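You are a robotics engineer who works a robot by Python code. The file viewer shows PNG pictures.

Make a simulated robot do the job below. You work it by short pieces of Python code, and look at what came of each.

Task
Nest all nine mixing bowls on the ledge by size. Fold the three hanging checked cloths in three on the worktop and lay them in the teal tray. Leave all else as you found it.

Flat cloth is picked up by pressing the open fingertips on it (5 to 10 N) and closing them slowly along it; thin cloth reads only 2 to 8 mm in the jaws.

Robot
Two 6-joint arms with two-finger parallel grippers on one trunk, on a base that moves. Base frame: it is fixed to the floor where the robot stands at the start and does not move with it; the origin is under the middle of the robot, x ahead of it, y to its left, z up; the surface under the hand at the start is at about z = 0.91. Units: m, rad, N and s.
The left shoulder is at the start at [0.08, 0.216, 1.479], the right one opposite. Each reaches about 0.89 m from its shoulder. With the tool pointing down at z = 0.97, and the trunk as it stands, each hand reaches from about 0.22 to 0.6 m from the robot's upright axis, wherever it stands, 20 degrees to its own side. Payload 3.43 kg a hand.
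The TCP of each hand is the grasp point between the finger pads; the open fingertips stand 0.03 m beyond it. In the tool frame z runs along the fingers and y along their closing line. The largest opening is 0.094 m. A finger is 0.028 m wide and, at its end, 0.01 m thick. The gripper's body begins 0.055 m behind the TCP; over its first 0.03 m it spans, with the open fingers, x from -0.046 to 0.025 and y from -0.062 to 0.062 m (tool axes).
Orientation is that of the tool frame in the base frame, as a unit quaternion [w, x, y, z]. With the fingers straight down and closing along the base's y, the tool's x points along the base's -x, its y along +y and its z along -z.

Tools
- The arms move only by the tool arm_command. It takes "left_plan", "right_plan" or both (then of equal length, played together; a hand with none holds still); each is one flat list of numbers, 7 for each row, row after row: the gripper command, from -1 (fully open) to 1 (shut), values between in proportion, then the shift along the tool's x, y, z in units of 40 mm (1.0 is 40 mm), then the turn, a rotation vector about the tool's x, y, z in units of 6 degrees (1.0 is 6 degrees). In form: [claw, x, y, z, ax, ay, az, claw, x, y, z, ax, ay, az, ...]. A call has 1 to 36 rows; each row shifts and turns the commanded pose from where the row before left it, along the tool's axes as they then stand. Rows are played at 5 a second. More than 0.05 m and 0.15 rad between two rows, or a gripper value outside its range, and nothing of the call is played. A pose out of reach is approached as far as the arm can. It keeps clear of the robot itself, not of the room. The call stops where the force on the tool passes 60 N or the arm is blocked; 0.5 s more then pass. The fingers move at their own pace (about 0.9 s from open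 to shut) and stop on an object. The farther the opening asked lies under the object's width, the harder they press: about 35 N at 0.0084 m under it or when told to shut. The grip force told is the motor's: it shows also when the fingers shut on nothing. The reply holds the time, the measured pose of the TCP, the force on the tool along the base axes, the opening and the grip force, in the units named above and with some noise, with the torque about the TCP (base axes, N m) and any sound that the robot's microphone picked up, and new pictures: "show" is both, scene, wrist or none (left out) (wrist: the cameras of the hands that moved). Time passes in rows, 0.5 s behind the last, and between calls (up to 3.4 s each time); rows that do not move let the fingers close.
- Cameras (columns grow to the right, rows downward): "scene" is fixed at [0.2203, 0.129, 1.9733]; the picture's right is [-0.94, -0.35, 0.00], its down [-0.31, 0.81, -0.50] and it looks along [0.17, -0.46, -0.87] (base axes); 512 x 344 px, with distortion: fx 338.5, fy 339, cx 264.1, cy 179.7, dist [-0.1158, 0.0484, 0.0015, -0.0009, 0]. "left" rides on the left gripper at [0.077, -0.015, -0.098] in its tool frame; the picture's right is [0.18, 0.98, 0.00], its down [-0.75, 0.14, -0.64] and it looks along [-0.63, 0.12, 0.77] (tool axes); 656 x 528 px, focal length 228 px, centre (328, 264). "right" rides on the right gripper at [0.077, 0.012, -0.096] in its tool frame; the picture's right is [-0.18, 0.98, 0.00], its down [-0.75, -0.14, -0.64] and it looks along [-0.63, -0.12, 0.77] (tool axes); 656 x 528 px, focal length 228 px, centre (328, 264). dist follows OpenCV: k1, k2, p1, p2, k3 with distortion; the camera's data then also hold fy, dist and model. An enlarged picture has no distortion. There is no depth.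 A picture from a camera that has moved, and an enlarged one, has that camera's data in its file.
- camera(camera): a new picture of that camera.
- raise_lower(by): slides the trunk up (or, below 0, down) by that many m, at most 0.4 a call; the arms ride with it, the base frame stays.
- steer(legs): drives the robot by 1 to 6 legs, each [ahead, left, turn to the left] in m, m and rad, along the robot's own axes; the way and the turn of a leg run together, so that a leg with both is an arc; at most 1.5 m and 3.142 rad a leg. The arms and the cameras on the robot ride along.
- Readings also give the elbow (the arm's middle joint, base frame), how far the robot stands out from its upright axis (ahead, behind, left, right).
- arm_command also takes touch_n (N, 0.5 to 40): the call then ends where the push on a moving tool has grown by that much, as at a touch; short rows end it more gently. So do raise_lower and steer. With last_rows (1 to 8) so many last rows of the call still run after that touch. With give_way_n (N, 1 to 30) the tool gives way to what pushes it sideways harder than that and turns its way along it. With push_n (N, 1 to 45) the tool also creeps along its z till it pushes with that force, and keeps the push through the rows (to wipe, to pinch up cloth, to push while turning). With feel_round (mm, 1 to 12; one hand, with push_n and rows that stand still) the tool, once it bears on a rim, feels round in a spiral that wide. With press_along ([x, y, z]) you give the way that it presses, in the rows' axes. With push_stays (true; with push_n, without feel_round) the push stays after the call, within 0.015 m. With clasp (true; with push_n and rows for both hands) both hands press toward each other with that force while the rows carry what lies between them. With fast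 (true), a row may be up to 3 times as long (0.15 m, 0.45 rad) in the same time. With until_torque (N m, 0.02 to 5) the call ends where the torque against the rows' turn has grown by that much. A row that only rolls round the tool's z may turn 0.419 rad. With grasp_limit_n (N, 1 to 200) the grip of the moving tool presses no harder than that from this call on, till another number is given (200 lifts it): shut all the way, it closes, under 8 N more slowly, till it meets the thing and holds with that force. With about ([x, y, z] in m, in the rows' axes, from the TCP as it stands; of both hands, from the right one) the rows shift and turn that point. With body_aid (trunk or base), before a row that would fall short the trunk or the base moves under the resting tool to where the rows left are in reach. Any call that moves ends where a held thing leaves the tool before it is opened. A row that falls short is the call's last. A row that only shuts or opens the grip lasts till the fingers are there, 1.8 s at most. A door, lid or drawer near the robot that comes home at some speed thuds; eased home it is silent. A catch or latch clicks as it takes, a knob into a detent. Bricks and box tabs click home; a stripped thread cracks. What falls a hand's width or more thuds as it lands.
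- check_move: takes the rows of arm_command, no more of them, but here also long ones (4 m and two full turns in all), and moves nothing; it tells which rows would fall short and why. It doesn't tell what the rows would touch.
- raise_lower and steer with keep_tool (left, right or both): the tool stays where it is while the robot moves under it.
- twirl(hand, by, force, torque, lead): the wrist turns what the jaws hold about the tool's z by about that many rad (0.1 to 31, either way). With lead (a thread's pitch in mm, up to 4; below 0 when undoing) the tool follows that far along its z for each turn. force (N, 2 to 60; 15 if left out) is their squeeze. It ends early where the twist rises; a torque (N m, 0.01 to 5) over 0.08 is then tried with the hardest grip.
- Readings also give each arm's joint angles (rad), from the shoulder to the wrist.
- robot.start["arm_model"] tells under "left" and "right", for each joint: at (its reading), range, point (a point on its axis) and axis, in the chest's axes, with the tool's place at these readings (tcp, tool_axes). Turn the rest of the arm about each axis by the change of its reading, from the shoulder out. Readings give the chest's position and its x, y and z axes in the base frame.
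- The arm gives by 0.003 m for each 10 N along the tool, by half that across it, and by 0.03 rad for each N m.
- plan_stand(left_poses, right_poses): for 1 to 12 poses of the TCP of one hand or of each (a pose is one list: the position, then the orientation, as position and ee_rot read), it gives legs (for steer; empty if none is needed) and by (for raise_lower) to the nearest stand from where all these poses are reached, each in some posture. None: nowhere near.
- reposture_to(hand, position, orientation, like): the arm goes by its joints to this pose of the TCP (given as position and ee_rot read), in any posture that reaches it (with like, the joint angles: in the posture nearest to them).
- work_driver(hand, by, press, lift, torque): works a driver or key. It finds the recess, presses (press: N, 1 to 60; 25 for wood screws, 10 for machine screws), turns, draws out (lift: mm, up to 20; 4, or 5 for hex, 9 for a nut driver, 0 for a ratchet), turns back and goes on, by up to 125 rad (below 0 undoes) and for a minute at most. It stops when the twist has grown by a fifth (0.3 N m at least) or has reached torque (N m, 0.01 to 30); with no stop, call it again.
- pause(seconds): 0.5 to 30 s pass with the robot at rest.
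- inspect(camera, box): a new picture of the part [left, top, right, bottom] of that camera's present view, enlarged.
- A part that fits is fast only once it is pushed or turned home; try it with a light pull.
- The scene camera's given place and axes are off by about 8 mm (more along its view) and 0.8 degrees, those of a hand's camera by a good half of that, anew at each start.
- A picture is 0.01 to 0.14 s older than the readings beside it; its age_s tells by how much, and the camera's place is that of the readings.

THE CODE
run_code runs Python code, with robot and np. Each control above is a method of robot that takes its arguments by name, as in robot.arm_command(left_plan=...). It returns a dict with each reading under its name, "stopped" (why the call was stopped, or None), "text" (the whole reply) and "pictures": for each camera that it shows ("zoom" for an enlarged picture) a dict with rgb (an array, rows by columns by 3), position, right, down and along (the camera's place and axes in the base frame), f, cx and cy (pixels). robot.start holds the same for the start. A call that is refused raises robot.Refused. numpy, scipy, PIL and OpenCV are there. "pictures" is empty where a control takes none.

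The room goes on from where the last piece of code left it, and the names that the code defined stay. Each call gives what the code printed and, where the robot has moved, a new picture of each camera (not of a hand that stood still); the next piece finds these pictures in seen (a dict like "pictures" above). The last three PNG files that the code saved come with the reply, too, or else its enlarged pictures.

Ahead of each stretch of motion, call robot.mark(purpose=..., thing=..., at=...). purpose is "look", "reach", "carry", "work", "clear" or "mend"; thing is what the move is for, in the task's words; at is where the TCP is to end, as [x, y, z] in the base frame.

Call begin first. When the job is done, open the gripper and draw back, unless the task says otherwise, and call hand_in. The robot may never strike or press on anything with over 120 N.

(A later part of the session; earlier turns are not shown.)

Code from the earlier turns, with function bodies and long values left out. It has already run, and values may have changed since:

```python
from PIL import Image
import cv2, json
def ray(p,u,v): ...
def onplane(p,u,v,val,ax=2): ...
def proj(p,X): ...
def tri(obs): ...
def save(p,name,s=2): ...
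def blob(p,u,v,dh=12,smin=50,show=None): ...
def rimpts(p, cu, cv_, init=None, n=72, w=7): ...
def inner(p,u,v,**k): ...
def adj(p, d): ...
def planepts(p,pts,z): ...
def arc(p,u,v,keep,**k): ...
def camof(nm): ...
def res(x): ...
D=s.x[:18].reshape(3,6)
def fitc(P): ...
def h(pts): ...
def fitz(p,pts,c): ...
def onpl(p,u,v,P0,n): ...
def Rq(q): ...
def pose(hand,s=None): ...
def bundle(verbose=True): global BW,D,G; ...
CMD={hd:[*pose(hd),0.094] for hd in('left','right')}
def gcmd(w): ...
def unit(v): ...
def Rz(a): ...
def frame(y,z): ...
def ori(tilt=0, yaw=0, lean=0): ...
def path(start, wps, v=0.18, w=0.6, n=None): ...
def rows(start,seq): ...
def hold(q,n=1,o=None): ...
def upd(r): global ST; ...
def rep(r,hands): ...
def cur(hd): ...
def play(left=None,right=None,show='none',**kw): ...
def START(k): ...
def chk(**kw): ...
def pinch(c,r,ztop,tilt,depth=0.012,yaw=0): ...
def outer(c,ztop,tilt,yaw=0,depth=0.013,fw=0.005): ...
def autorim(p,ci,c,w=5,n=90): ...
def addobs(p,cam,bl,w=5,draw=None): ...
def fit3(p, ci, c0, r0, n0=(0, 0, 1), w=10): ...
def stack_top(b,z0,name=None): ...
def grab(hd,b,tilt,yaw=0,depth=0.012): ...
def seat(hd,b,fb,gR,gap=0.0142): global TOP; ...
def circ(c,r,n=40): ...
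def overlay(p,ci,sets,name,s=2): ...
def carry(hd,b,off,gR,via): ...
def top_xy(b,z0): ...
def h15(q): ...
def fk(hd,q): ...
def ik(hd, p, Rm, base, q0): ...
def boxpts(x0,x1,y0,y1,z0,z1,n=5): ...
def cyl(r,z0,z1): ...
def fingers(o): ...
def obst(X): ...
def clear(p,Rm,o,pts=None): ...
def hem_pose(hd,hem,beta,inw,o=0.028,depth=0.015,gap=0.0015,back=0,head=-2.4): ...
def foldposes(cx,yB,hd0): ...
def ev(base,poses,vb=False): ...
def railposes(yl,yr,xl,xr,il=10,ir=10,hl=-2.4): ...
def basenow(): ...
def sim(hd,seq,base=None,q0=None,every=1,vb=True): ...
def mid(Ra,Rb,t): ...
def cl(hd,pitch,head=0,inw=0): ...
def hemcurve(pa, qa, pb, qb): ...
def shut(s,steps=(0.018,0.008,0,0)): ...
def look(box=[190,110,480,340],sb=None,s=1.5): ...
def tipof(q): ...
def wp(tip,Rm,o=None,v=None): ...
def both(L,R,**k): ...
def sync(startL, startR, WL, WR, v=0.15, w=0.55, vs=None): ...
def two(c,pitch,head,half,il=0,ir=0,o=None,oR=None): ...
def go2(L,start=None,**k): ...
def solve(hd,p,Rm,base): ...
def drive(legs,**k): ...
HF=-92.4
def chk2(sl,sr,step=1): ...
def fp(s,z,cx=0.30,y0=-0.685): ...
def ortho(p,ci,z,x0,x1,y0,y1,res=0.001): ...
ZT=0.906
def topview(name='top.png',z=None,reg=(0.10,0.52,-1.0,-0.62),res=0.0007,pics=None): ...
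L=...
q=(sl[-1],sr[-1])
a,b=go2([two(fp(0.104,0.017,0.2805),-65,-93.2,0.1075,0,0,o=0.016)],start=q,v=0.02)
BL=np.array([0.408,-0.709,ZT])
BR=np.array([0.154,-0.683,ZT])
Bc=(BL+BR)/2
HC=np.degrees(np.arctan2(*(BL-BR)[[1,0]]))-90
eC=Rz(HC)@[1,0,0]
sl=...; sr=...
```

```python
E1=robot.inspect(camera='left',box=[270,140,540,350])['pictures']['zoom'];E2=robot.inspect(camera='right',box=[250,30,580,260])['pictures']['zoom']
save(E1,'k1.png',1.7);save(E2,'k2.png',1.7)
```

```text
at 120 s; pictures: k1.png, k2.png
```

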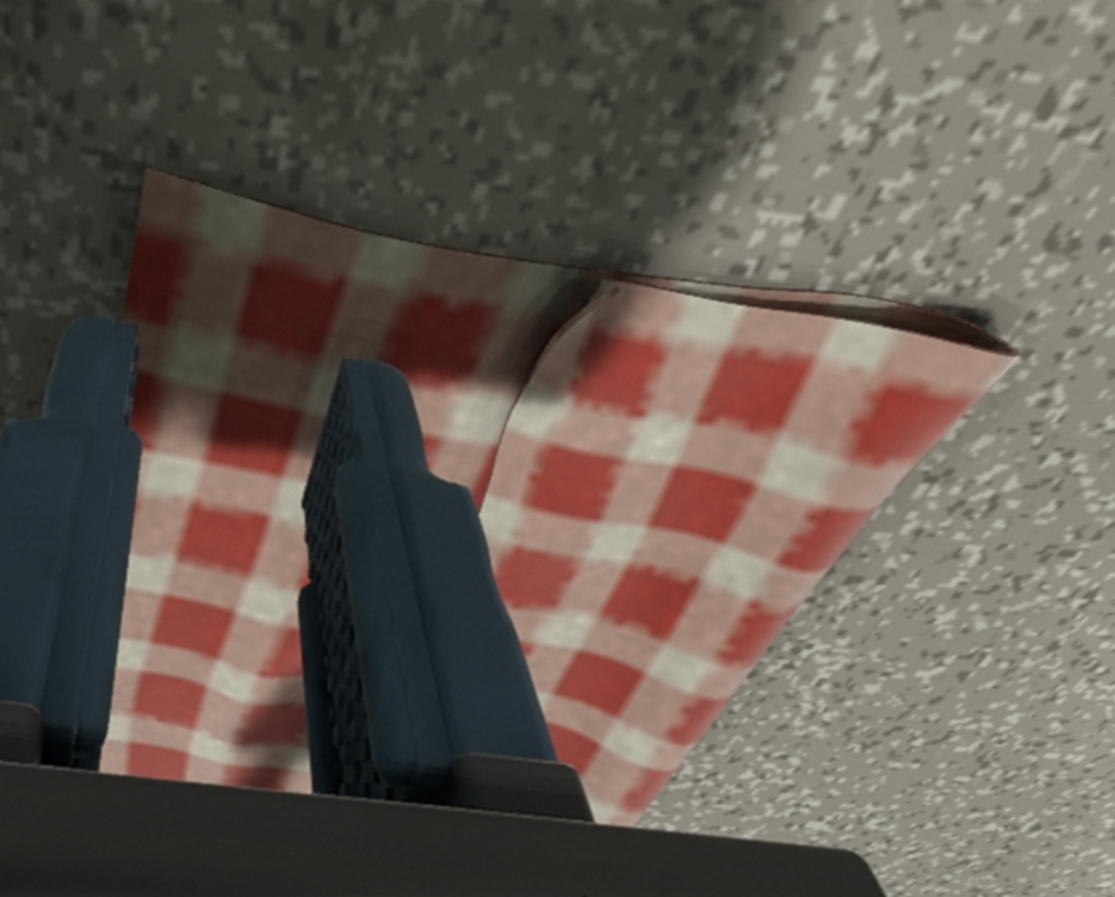

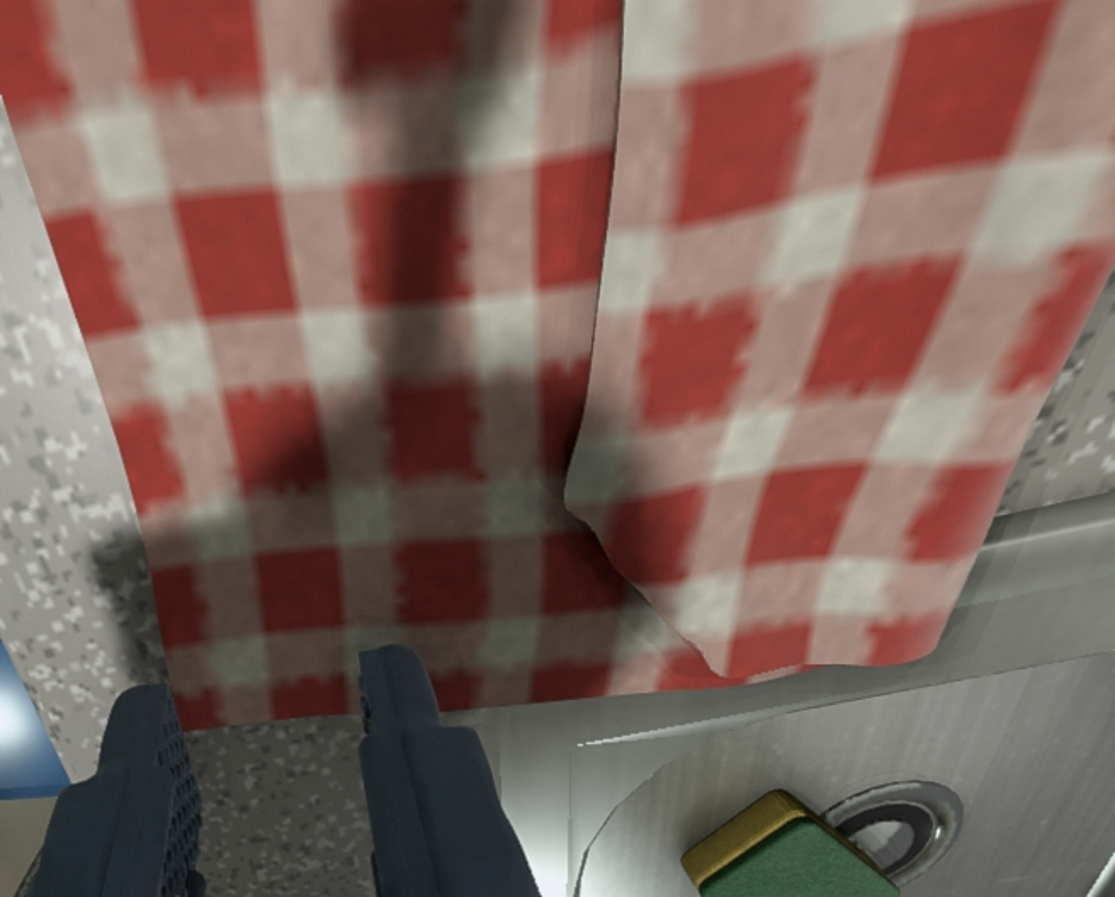

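```python
def h17(q): return (np.array(q,float)+0.5)/1.7-0.5
e1,e2=adj(E1,D[1]),adj(E2,D[2])
BL=onplane(e1,*h17([147,167]),ZT+0.0015);BR=onplane(e2,*h17([183,731]),ZT+0.0015)
print(BL,BR,'edge pts',onplane(e1,*h17([127,310]),ZT+.0015),onplane(e2,*h17([150,560]),ZT+.0015))
FL_=onplane(e1,*h17([1017,354]),ZT+0.007);FR_=onplane(e2,*h17([936,652]),ZT+0.007);print('fold',FL_,FR_)
HC=np.degrees(np.arctan2(*(BL-BR)[[1,0]]))-90;eC=Rz(HC)@[1,0,0];eS=Rz(HC)@[0,1,0];print(HC,np.linalg.norm(BL-BR),(FL_-BL)@eC,(FR_-BR)@eC)
def pinch_rows(q,o0,shift,n=6,pre=4):
    s=hold(q,pre,o0)
    for i in range(1,n+1):
        o=o0*(1-i/n);s.append([q[0]+shift*(o0-max(o,0.003))/2,q[1],o])
    return s+hold(s[-1],2,0.0)
def playraw(left=None,right=None,**kw):
    # rows relative to the last commanded pose, for pressing calls
    a={k+'_plan':rows(CMD[k],v) for k,v in(('left',left),('right',right)) if v}
    r=robot.arm_command(**a,**kw);upd(r);hs=[k[:-5] for k in a]
    for k,v in(('left',left),('right',right)):
        if v: CMD[k]=list(v[-1])
    rep(r,hs)
    for k in hs: CMD[k]=cur(k)
    return r
o0=0.032
gl=BL+eC*(0.004+o0/2)-eS*0.016;gr=BR+eC*(0.004+o0/2)+eS*0.015
gl[2]=gr[2]=ZT+0.005
sl,sr=go2([(wp(gl,cl('left',-90,HC),o0),wp(gr,cl('right',-90,HC),o0))],v=0.06)
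robot.mark(purpose='reach',thing='red checked cloth',at=list(map(float,sr[-1][0])))
r=play(left=sl,right=sr)
r=playraw(left=pinch_rows(CMD['left'],o0,eC),right=pinch_rows(CMD['right'],o0,eC),push_n=7)
print(tipof(cur('left')),tipof(cur('right')))
K=look([230,140,450,320])
```

```text
[ 0.41   -0.7107  0.9075] [ 0.1566 -0.6768  0.9075] edge pts [ 0.3827 -0.7074  0.9075] [ 0.1983 -0.6842  0.9075]
fold [ 0.3894 -0.8792  0.913 ] [ 0.1336 -0.8466  0.913 ]
-97.62483128466418 0.25570893374357806 0.16974633782840548 0.1713851085686437
left p [ 0.3914 -0.7288  0.9419] err [-0.0977 -0.4138  0.9   ] rot err 0.004 open 0.0306 grip 0.2 F [0.4, 1.0, 1.2] T [0.15, 0.05, -0.27]
right p [ 0.1686 -0.6984  0.9414] err [-0.1756  0.1705  0.4   ] rot err 0.002 open 0.031 grip 0.1 F [-4.8, 1.3, -0.6] T [-0.11, -0.79, -0.09]
stopped None ["left joints allow a turn about the tool's z of: [0.873, -5.061]", "right joints allow a turn about the tool's z of: [0.349, -5.585]"]
left p [ 0.3893 -0.742   0.9417] err [-0.2738  0.758   0.7   ] rot err 0.004 open 0.0014 grip 31.2 F [-0.6, 3.1, 5.7] T [0.11, 0.07, -0.28]
right p [ 0.1668 -0.7111  0.941 ] err [-0.0517  1.8423 -0.    ] rot err 0.009 open 0.0 grip 27.5 F [-3.6, 4.8, 9.1] T [-0.34, -0.64, -0.11]
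stopped None ["left joints allow a turn about the tool's z of: [0.873, -5.061]", "right joints allow a turn about the tool's z of: [0.349, -5.585]"]
[ 0.3893 -0.7421  0.9117] [ 0.167  -0.7111  0.911 ]
at 124 s; pictures: scene, right, left, k1.png, k2.png
```

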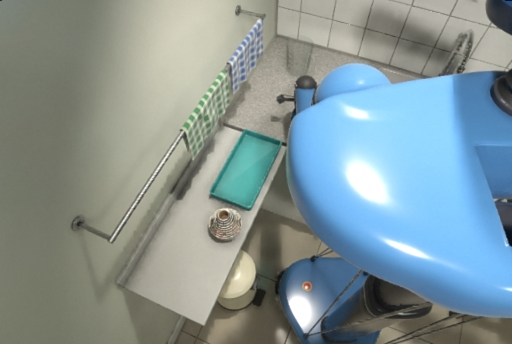

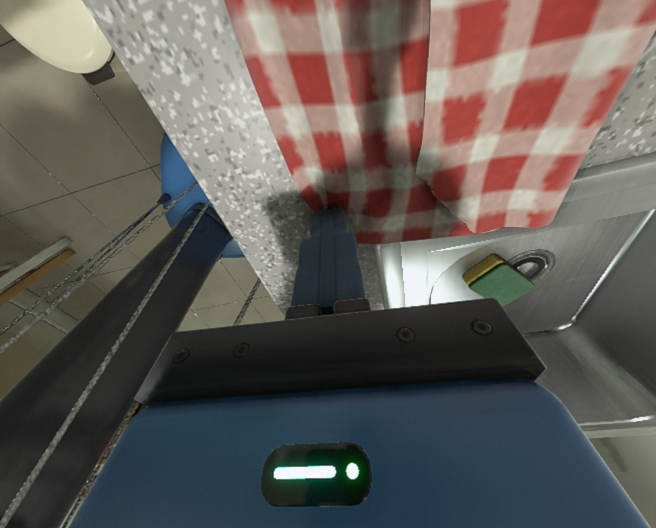

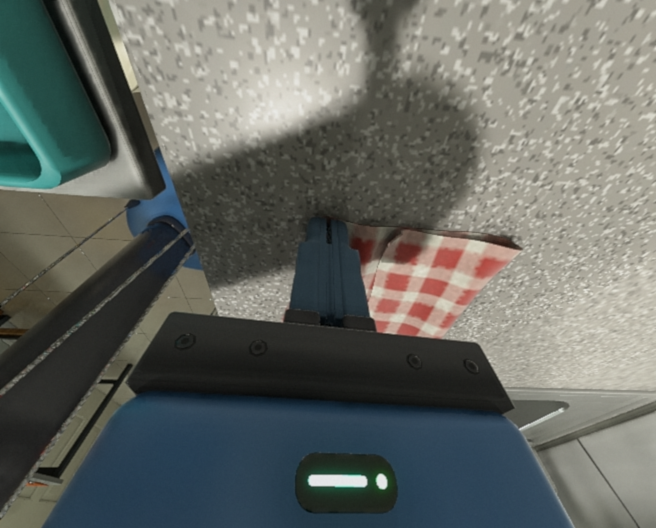

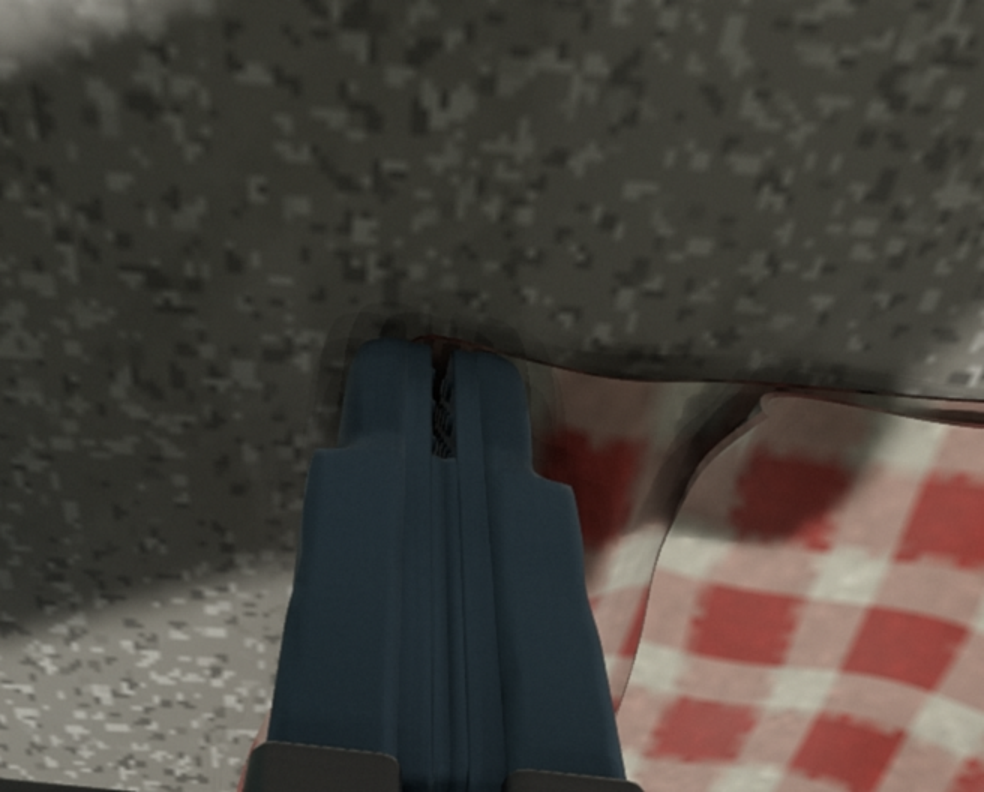

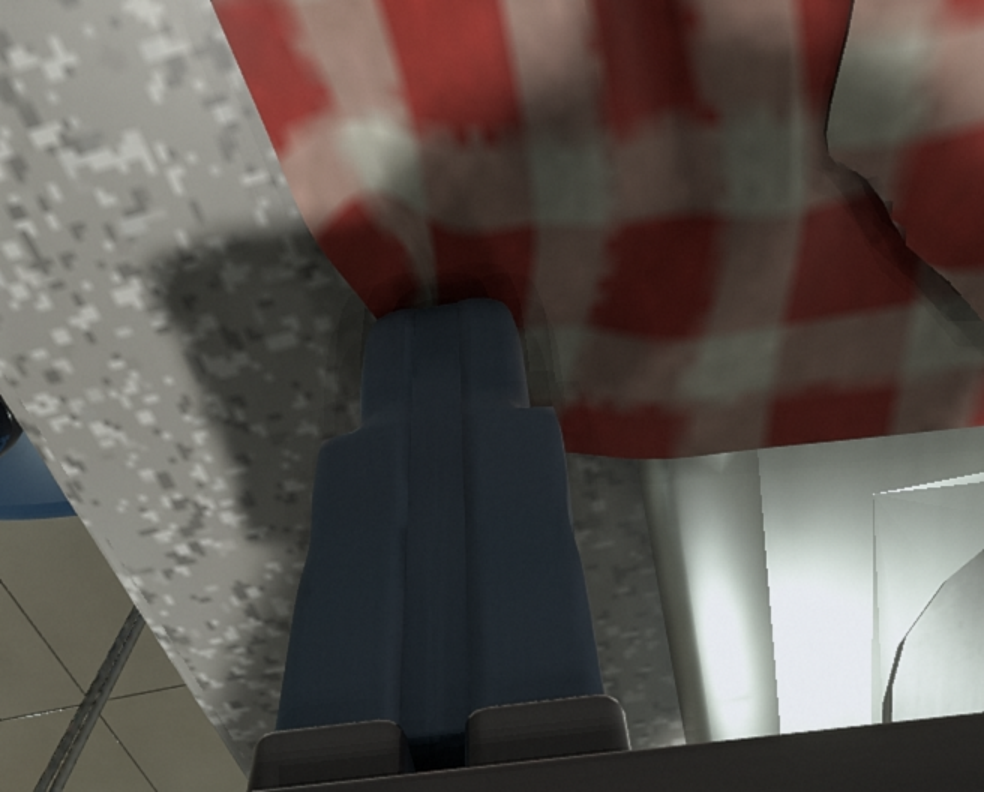

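```python
a,b=cur('left'),cur('right')
robot.mark(purpose='work',thing='red checked cloth',at=list(map(float,b[0]+[0,0,0.015])))
sl,sr=go2([((a[0]+[0,0,0.015],a[1],0),(b[0]+[0,0,0.015],b[1],0))],v=0.05)
r=play(left=sl,right=sr)
K=look([230,140,450,320])
```

```text
left p [ 0.3896 -0.7426  0.9526] err [ 0.3 -0.6 -4.1] rot err 0.003 open 0.0014 grip 30.7 F [-0.7, 0.4, -1.9] T [0.2, -0.06, -0.26]
right p [ 0.1659 -0.7132  0.9525] err [-0.9 -2.1 -3.5] rot err 0.002 open 0.0 grip 27.4 F [-2.6, 3.8, -2.4] T [-0.49, -0.28, -0.11]
stopped None ["left joints allow a turn about the tool's z of: [0.873, -5.061]", "right joints allow a turn about the tool's z of: [0.349, -5.585]"]
at 125 s; pictures: scene, right, left, k1.png, k2.png
```

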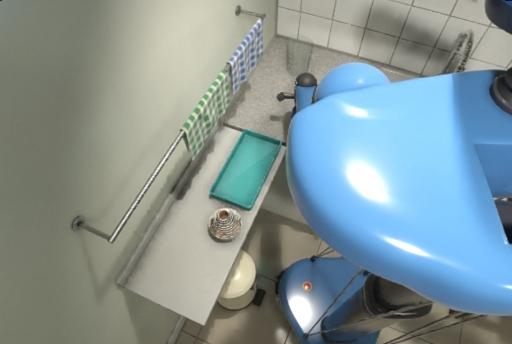

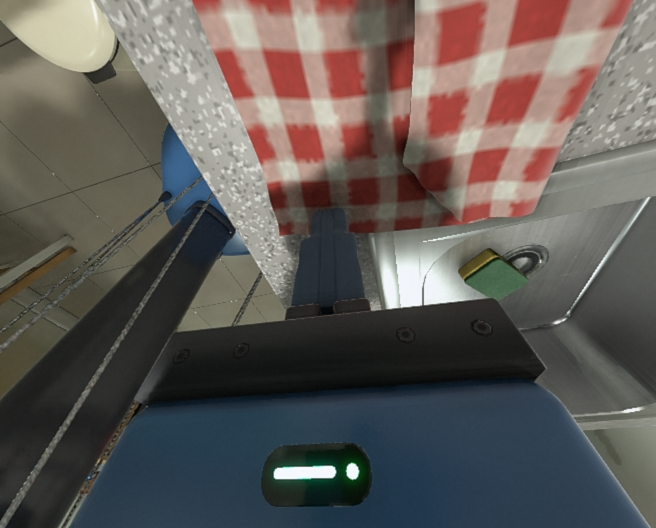

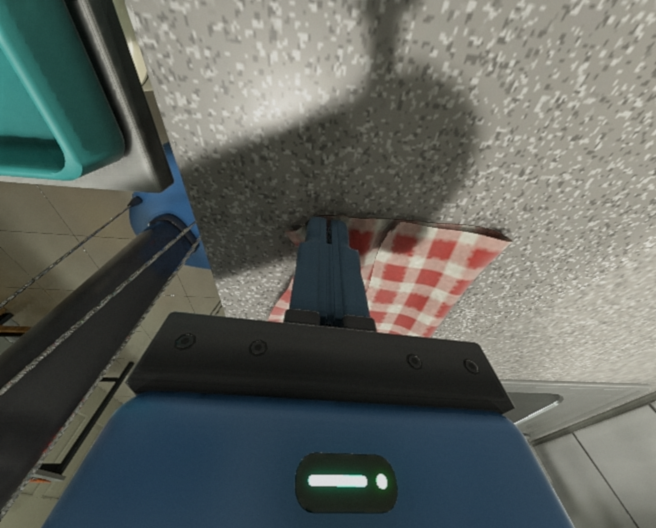

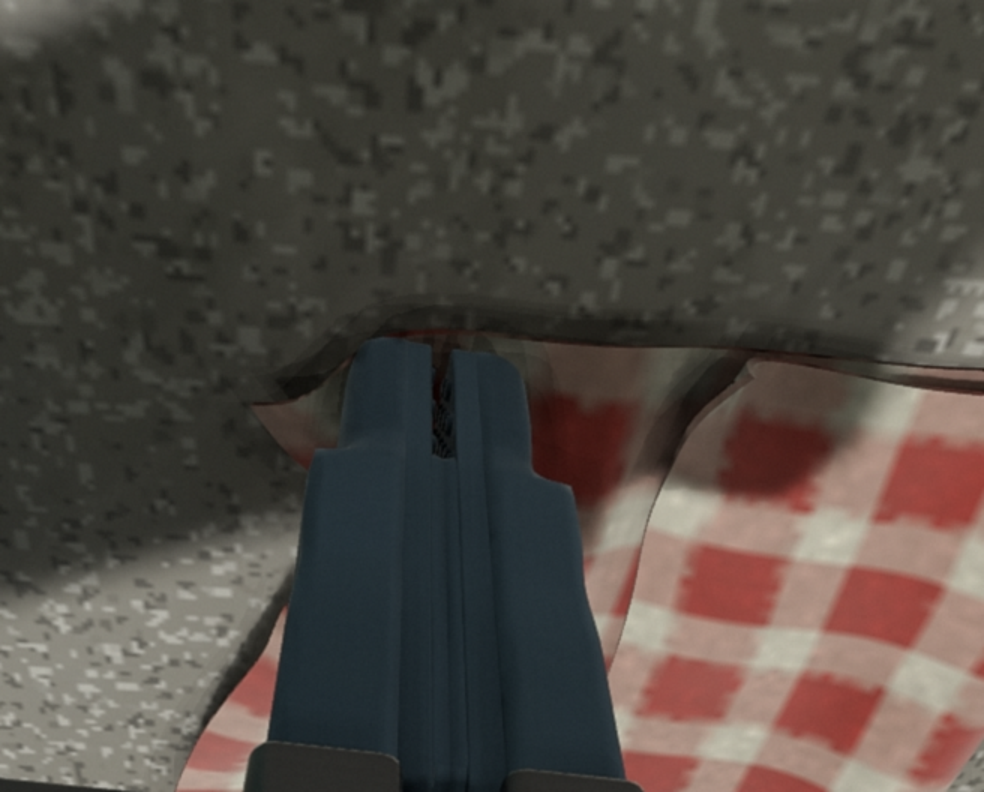

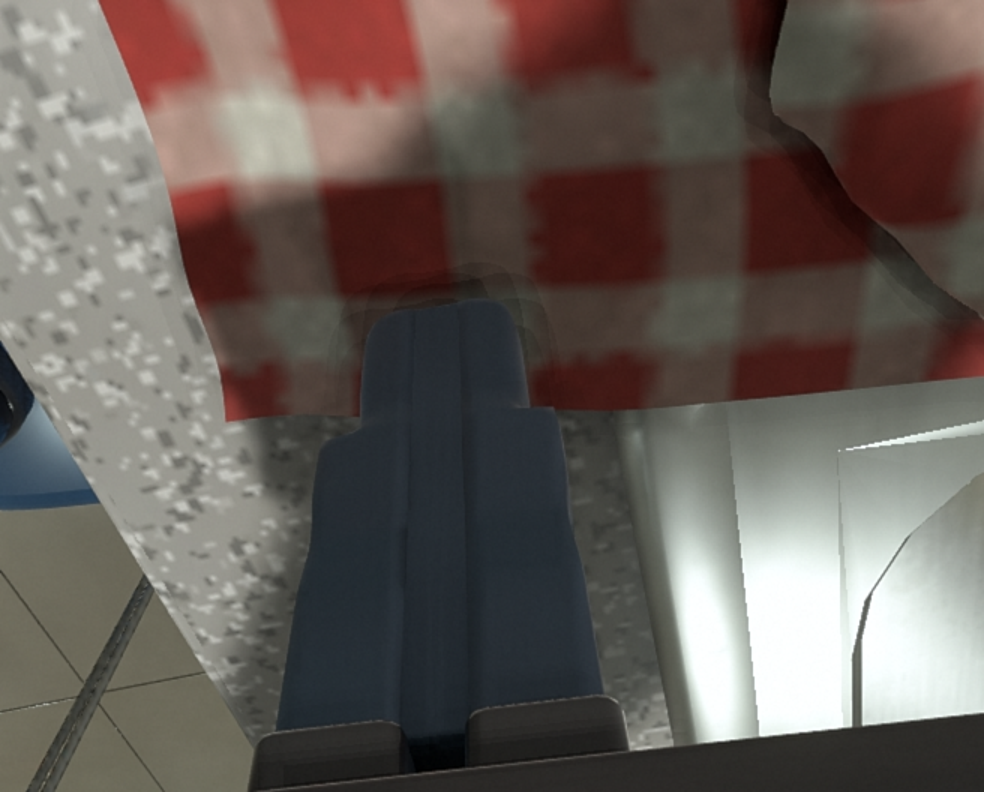

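```python
ZT=0.909;ZC=0.9115
k2=adj(K[1],D[2]);BR=onplane(k2,*h15([226,421]),ZC);print(BR,onplane(k2,*h15([172,200]),ZC),onplane(k2,*h15([900,386]),ZC))
o0=0.032
Rm=cl('right',-87,HC)
gr=BR+eC*(0.021-o0/2)+eS*0.019;gr[2]=ZT+0.006
robot.mark(purpose='mend',thing='red checked cloth',at=list(map(float,gr+[0,0,0.03])))
t0=tipof(cur('right'))
sr=path(cur('right'),[wp([gr[0],gr[1],t0[2]-0.002],Rm,o0),wp(gr,Rm,o0)],v=0.06)
r=play(right=sr)
r=playraw(right=pinch_rows(CMD['right'],o0,eC),push_n=6)
print(tipof(cur('right')))
K=look([230,140,450,320])
```

```text
[ 0.1649 -0.6739  0.9115] [ 0.2004 -0.6826  0.9115] [ 0.139  -0.7782  0.9115]
right p [ 0.1837 -0.6794  0.9446] err [ 0.446   0.4568 -0.3589] rot err 0.010 open 0.0322 grip 0.1 F [-2.8, 2.7, -2.0] T [-0.32, -0.55, -0.02]
stopped None ["right joints allow a turn about the tool's z of: [0.175, -5.585]"]
right p [ 0.183  -0.6944  0.9412] err [ 1.6699 -0.1714 -3.7589] rot err 0.006 open 0.007 grip 10.8 F [-3.4, 4.1, 4.7] T [-0.51, -0.65, 0.02]
stopped None ["right joints allow a turn about the tool's z of: [0.349, -5.585]"]
[ 0.1827 -0.6961  0.9113]
at 129 s; pictures: scene, right, k1.png, k2.png
```

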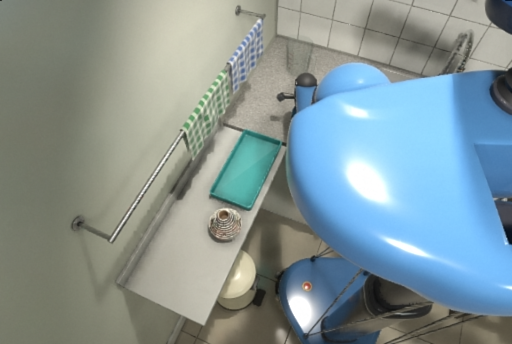

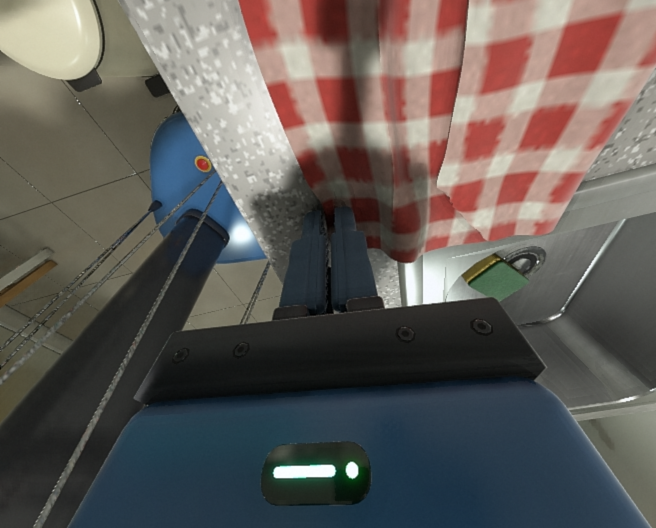

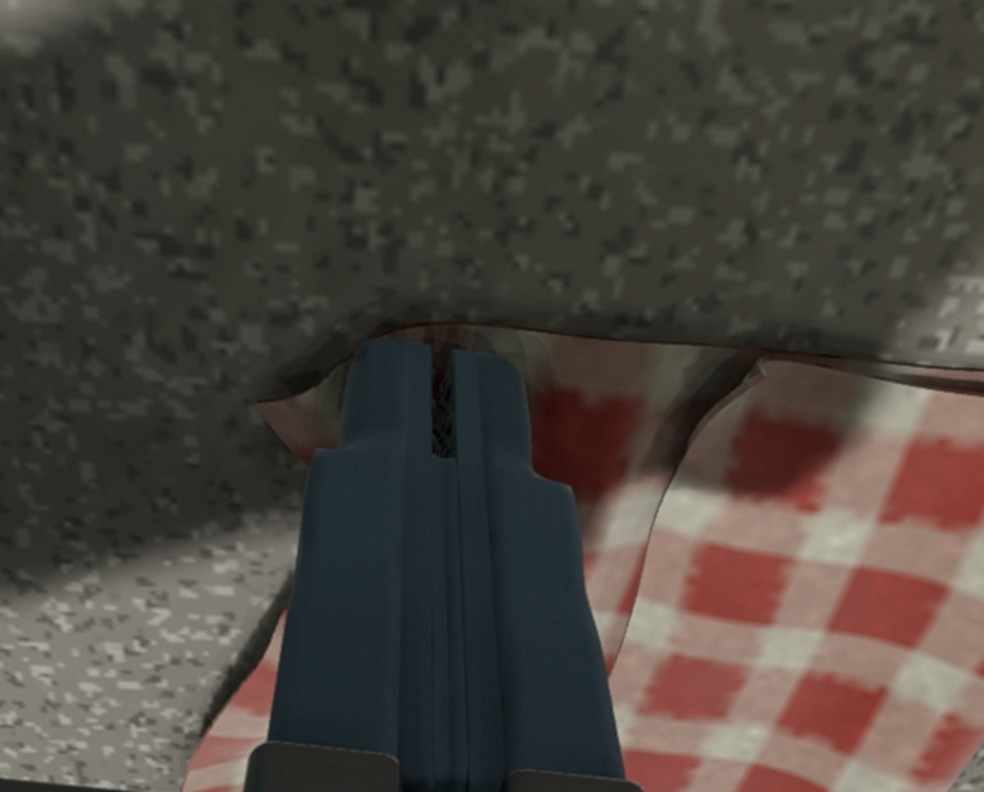

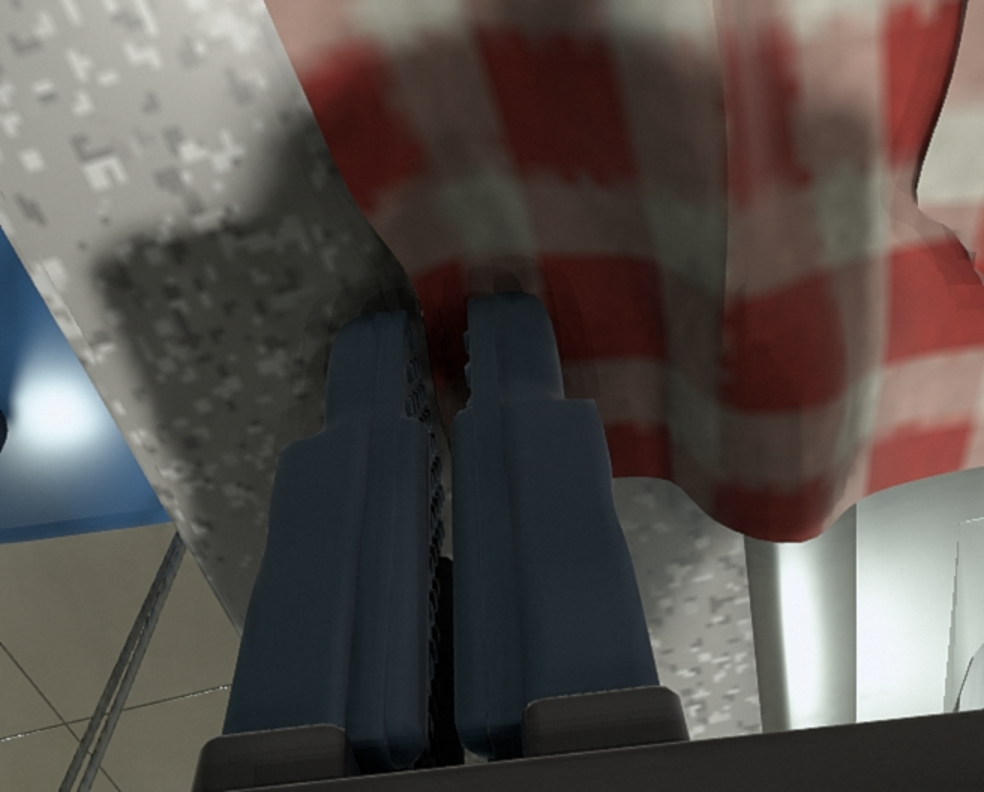

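```python
r=robot.pause(seconds=0.5);upd(r);rep(r,['left','right'])
K=look([230,140,450,320])
```

```text
left p [ 0.3894 -0.7424  0.9527] err [ 0.1 -0.4 -4. ] rot err 0.002 open 0.0014 grip 30.8 F [-0.4, 0.6, -2.0] T [0.24, -0.01, -0.21]
right p [ 0.183  -0.6944  0.9412] err [0. 0. 0.] rot err 0.000 open 0.007 grip 9.7 F [-3.6, 4.7, 5.0] T [-0.56, -0.69, -0.01]
stopped None []
at 130 s; pictures: scene, k1.png, k2.png
```

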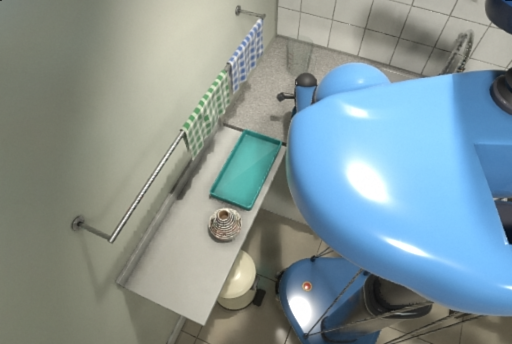

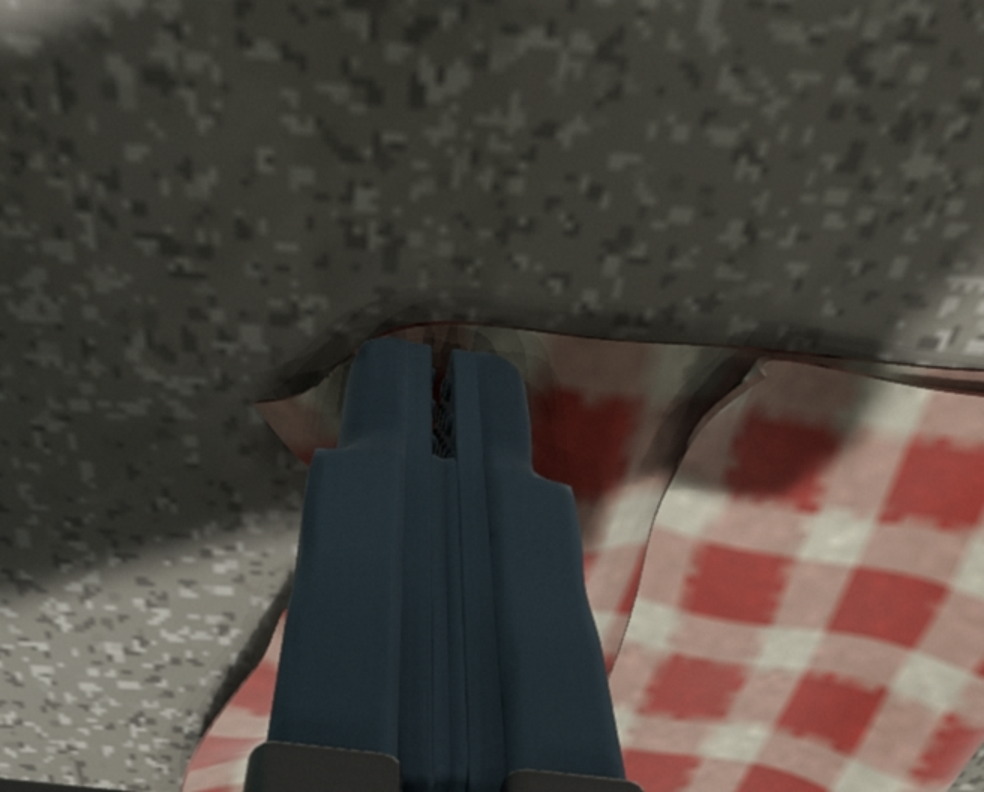

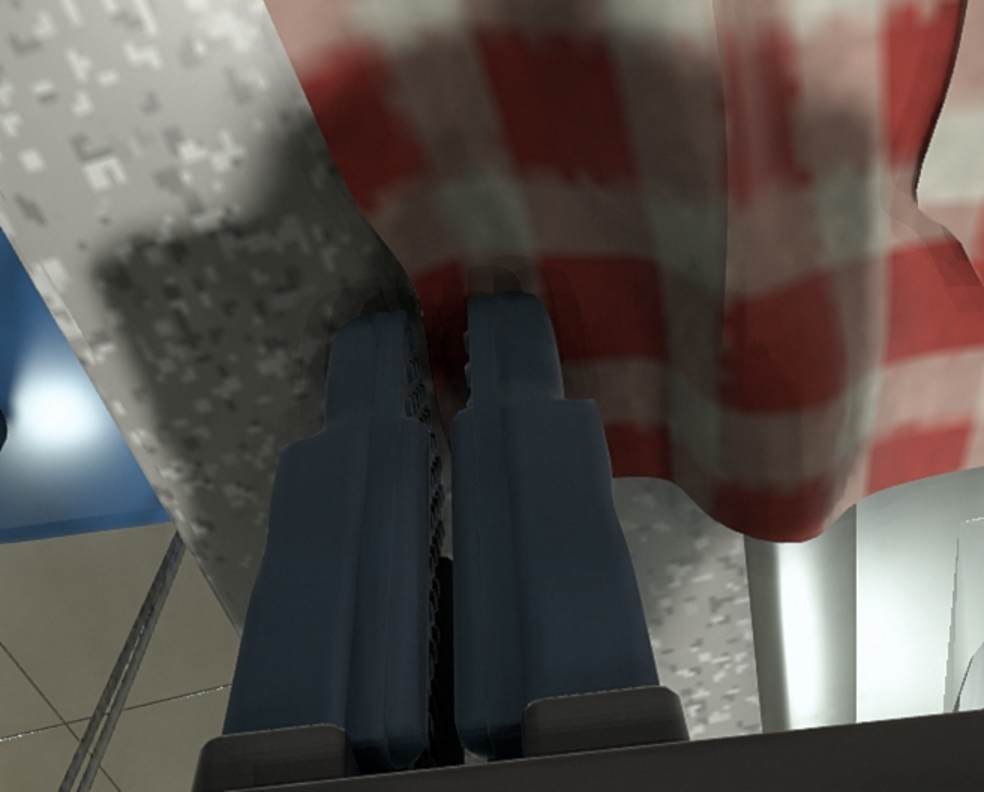

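```python
robot.mark(purpose='mend',thing='red checked cloth',at=list(map(float,pose('right')[0])))
r=playraw(right=hold(CMD['right'],3,0.0))
K=look([230,140,450,320])
```

```text
right p [ 0.183  -0.6944  0.9412] err [0. 0. 0.] rot err 0.002 open 0.007 grip 9.6 F [-3.8, 4.8, 5.2] T [-0.58, -0.71, -0.03]
stopped None ["right joints allow a turn about the tool's z of: [0.349, -5.585]"]
at 130 s; pictures: scene, k1.png, k2.png
```

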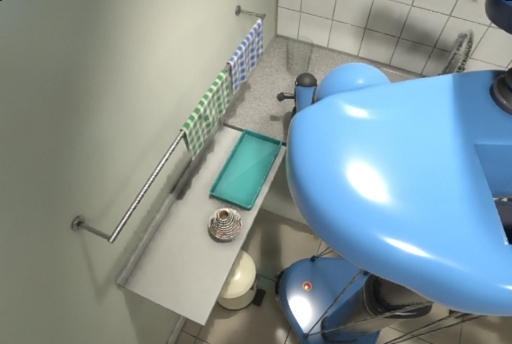

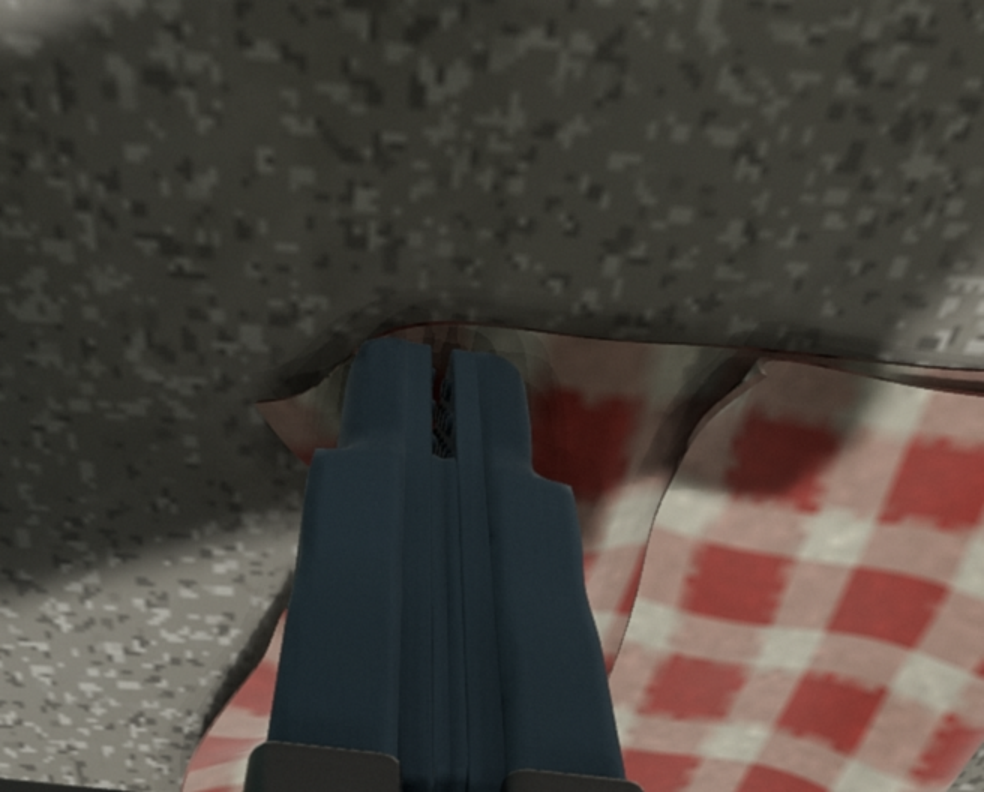

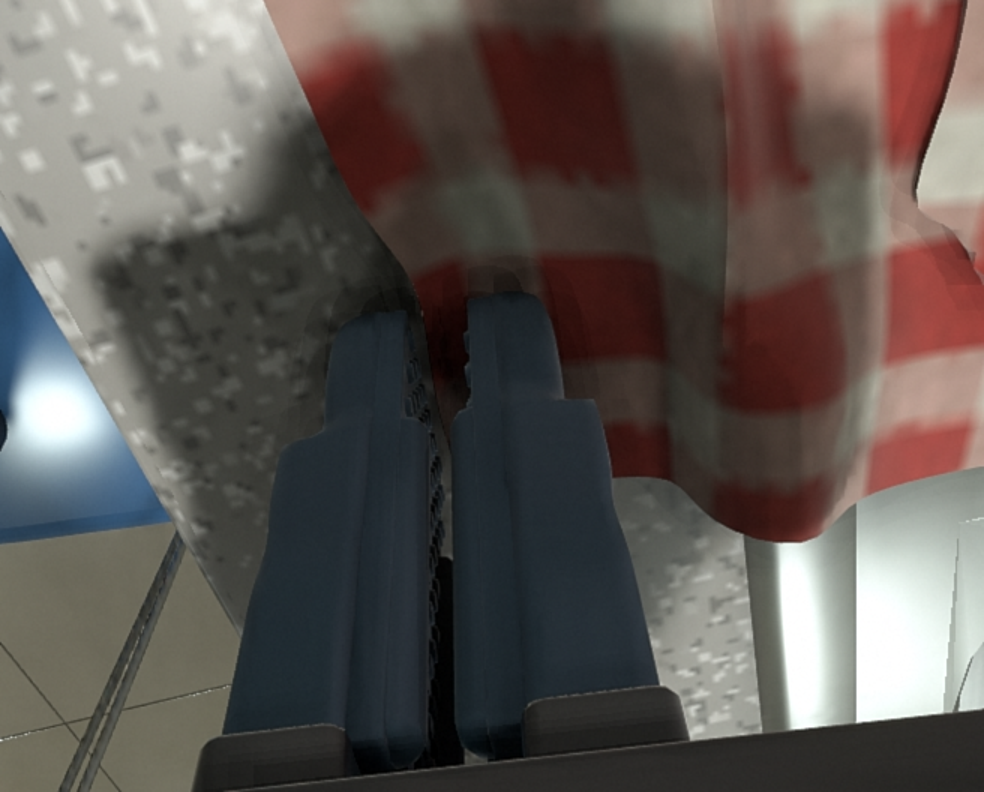

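```python
b=cur('right')
robot.mark(purpose='mend',thing='red checked cloth',at=list(map(float,b[0]+[0,0,0.012])))
sr=[[b[0]+[0,0,dz],b[1],0.0] for dz in(0.002,0.004,0.007,0.012,0.016)]
r=play(right=sr)
K=look([230,140,450,320])
```

```text
right p [ 0.1817 -0.6952  0.9545] err [-1.3 -0.8 -2.7] rot err 0.010 open 0.0018 grip 34.8 F [-1.8, 3.1, -0.7] T [-0.39, -0.51, -0.06]
stopped None ["right joints allow a turn about the tool's z of: [0.349, -5.585]"]
at 132 s; pictures: scene, right, k1.png, k2.png
```

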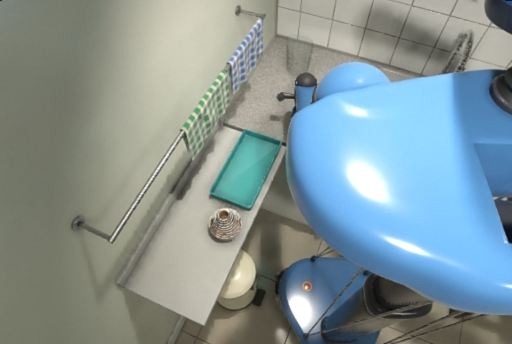

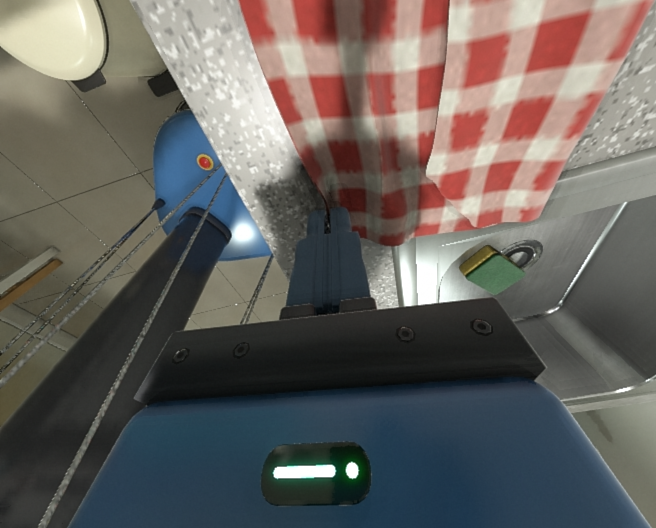

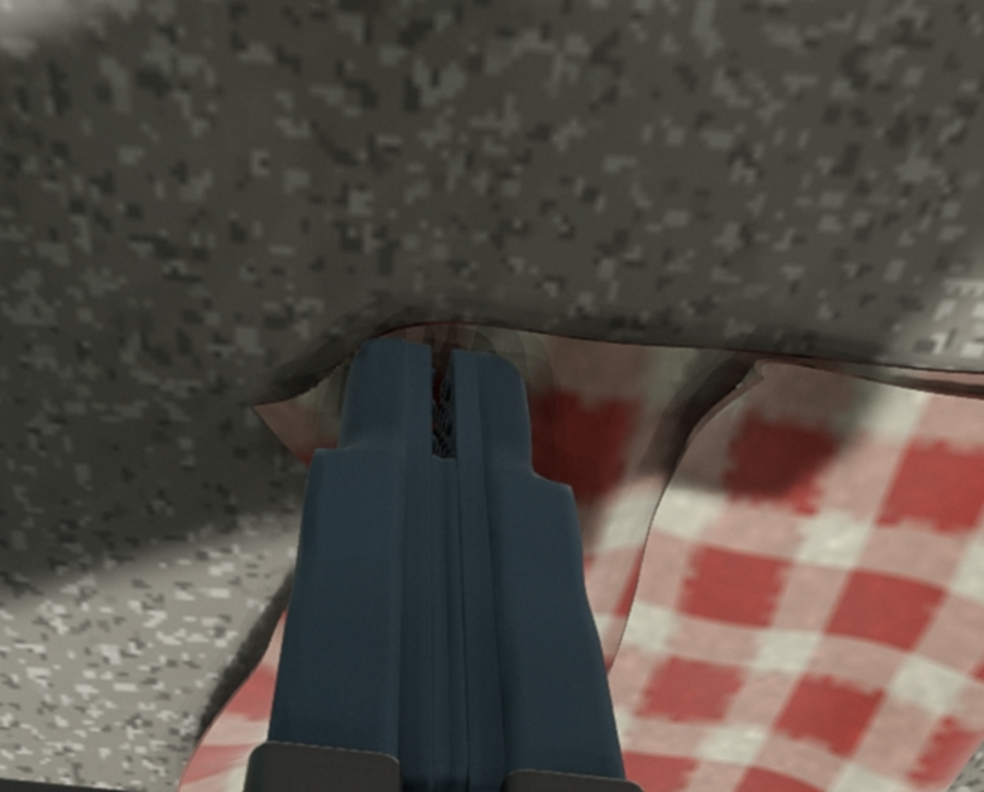

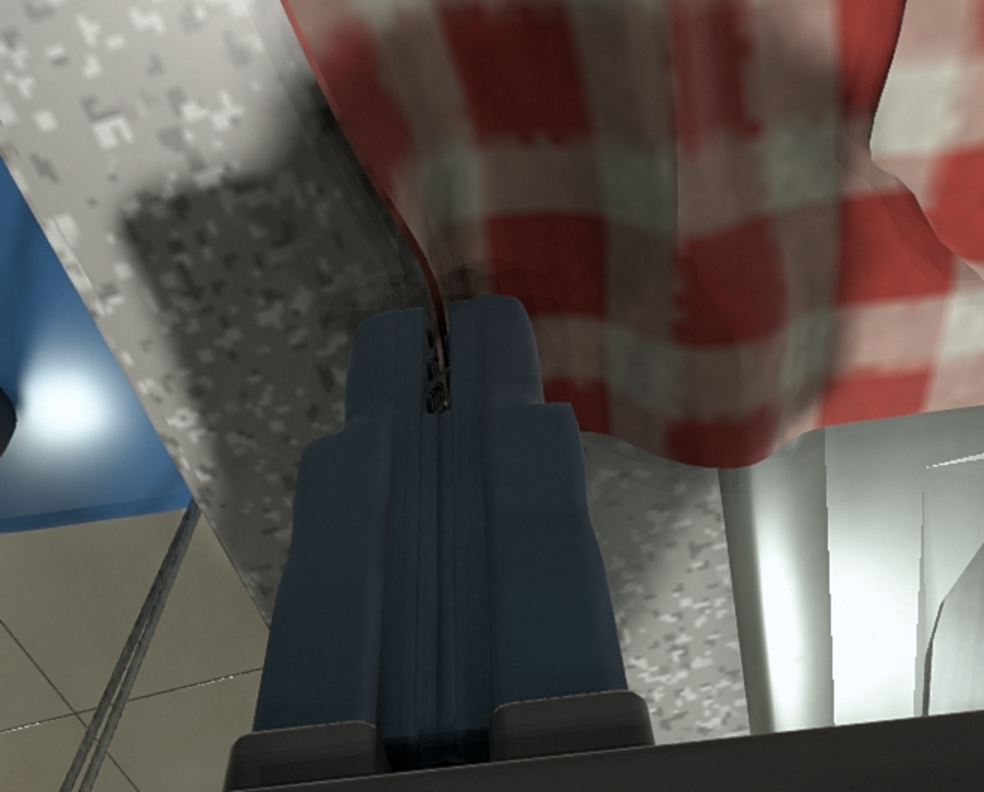

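```python
BL=np.array([0.412,-0.712,ZC]);o0=0.032
Rm=cl('left',-87,HC)
gl=BL+eC*(0.021-o0/2)-eS*0.019;gl[2]=ZT+0.016
robot.mark(purpose='mend',thing='red checked cloth',at=list(map(float,gl+[0,0,0.02])))
a=cur('left')
sl=hold(a,2,0.014)+path([a[0],a[1],0.014],[wp(gl,Rm,o0)],v=0.06)
r=play(left=sl)
K=look([230,140,450,320])
```

```text
left p [ 0.3922 -0.7129  0.9546] err [-0.5129 -0.0214 -0.3589] rot err 0.008 open 0.0317 grip 0.0 F [1.2, 0.3, -1.7] T [0.13, 0.06, -0.28]
stopped None ["left joints allow a turn about the tool's z of: [0.873, -5.061]"]
at 134 s; pictures: scene, left, k1.png, k2.png
```

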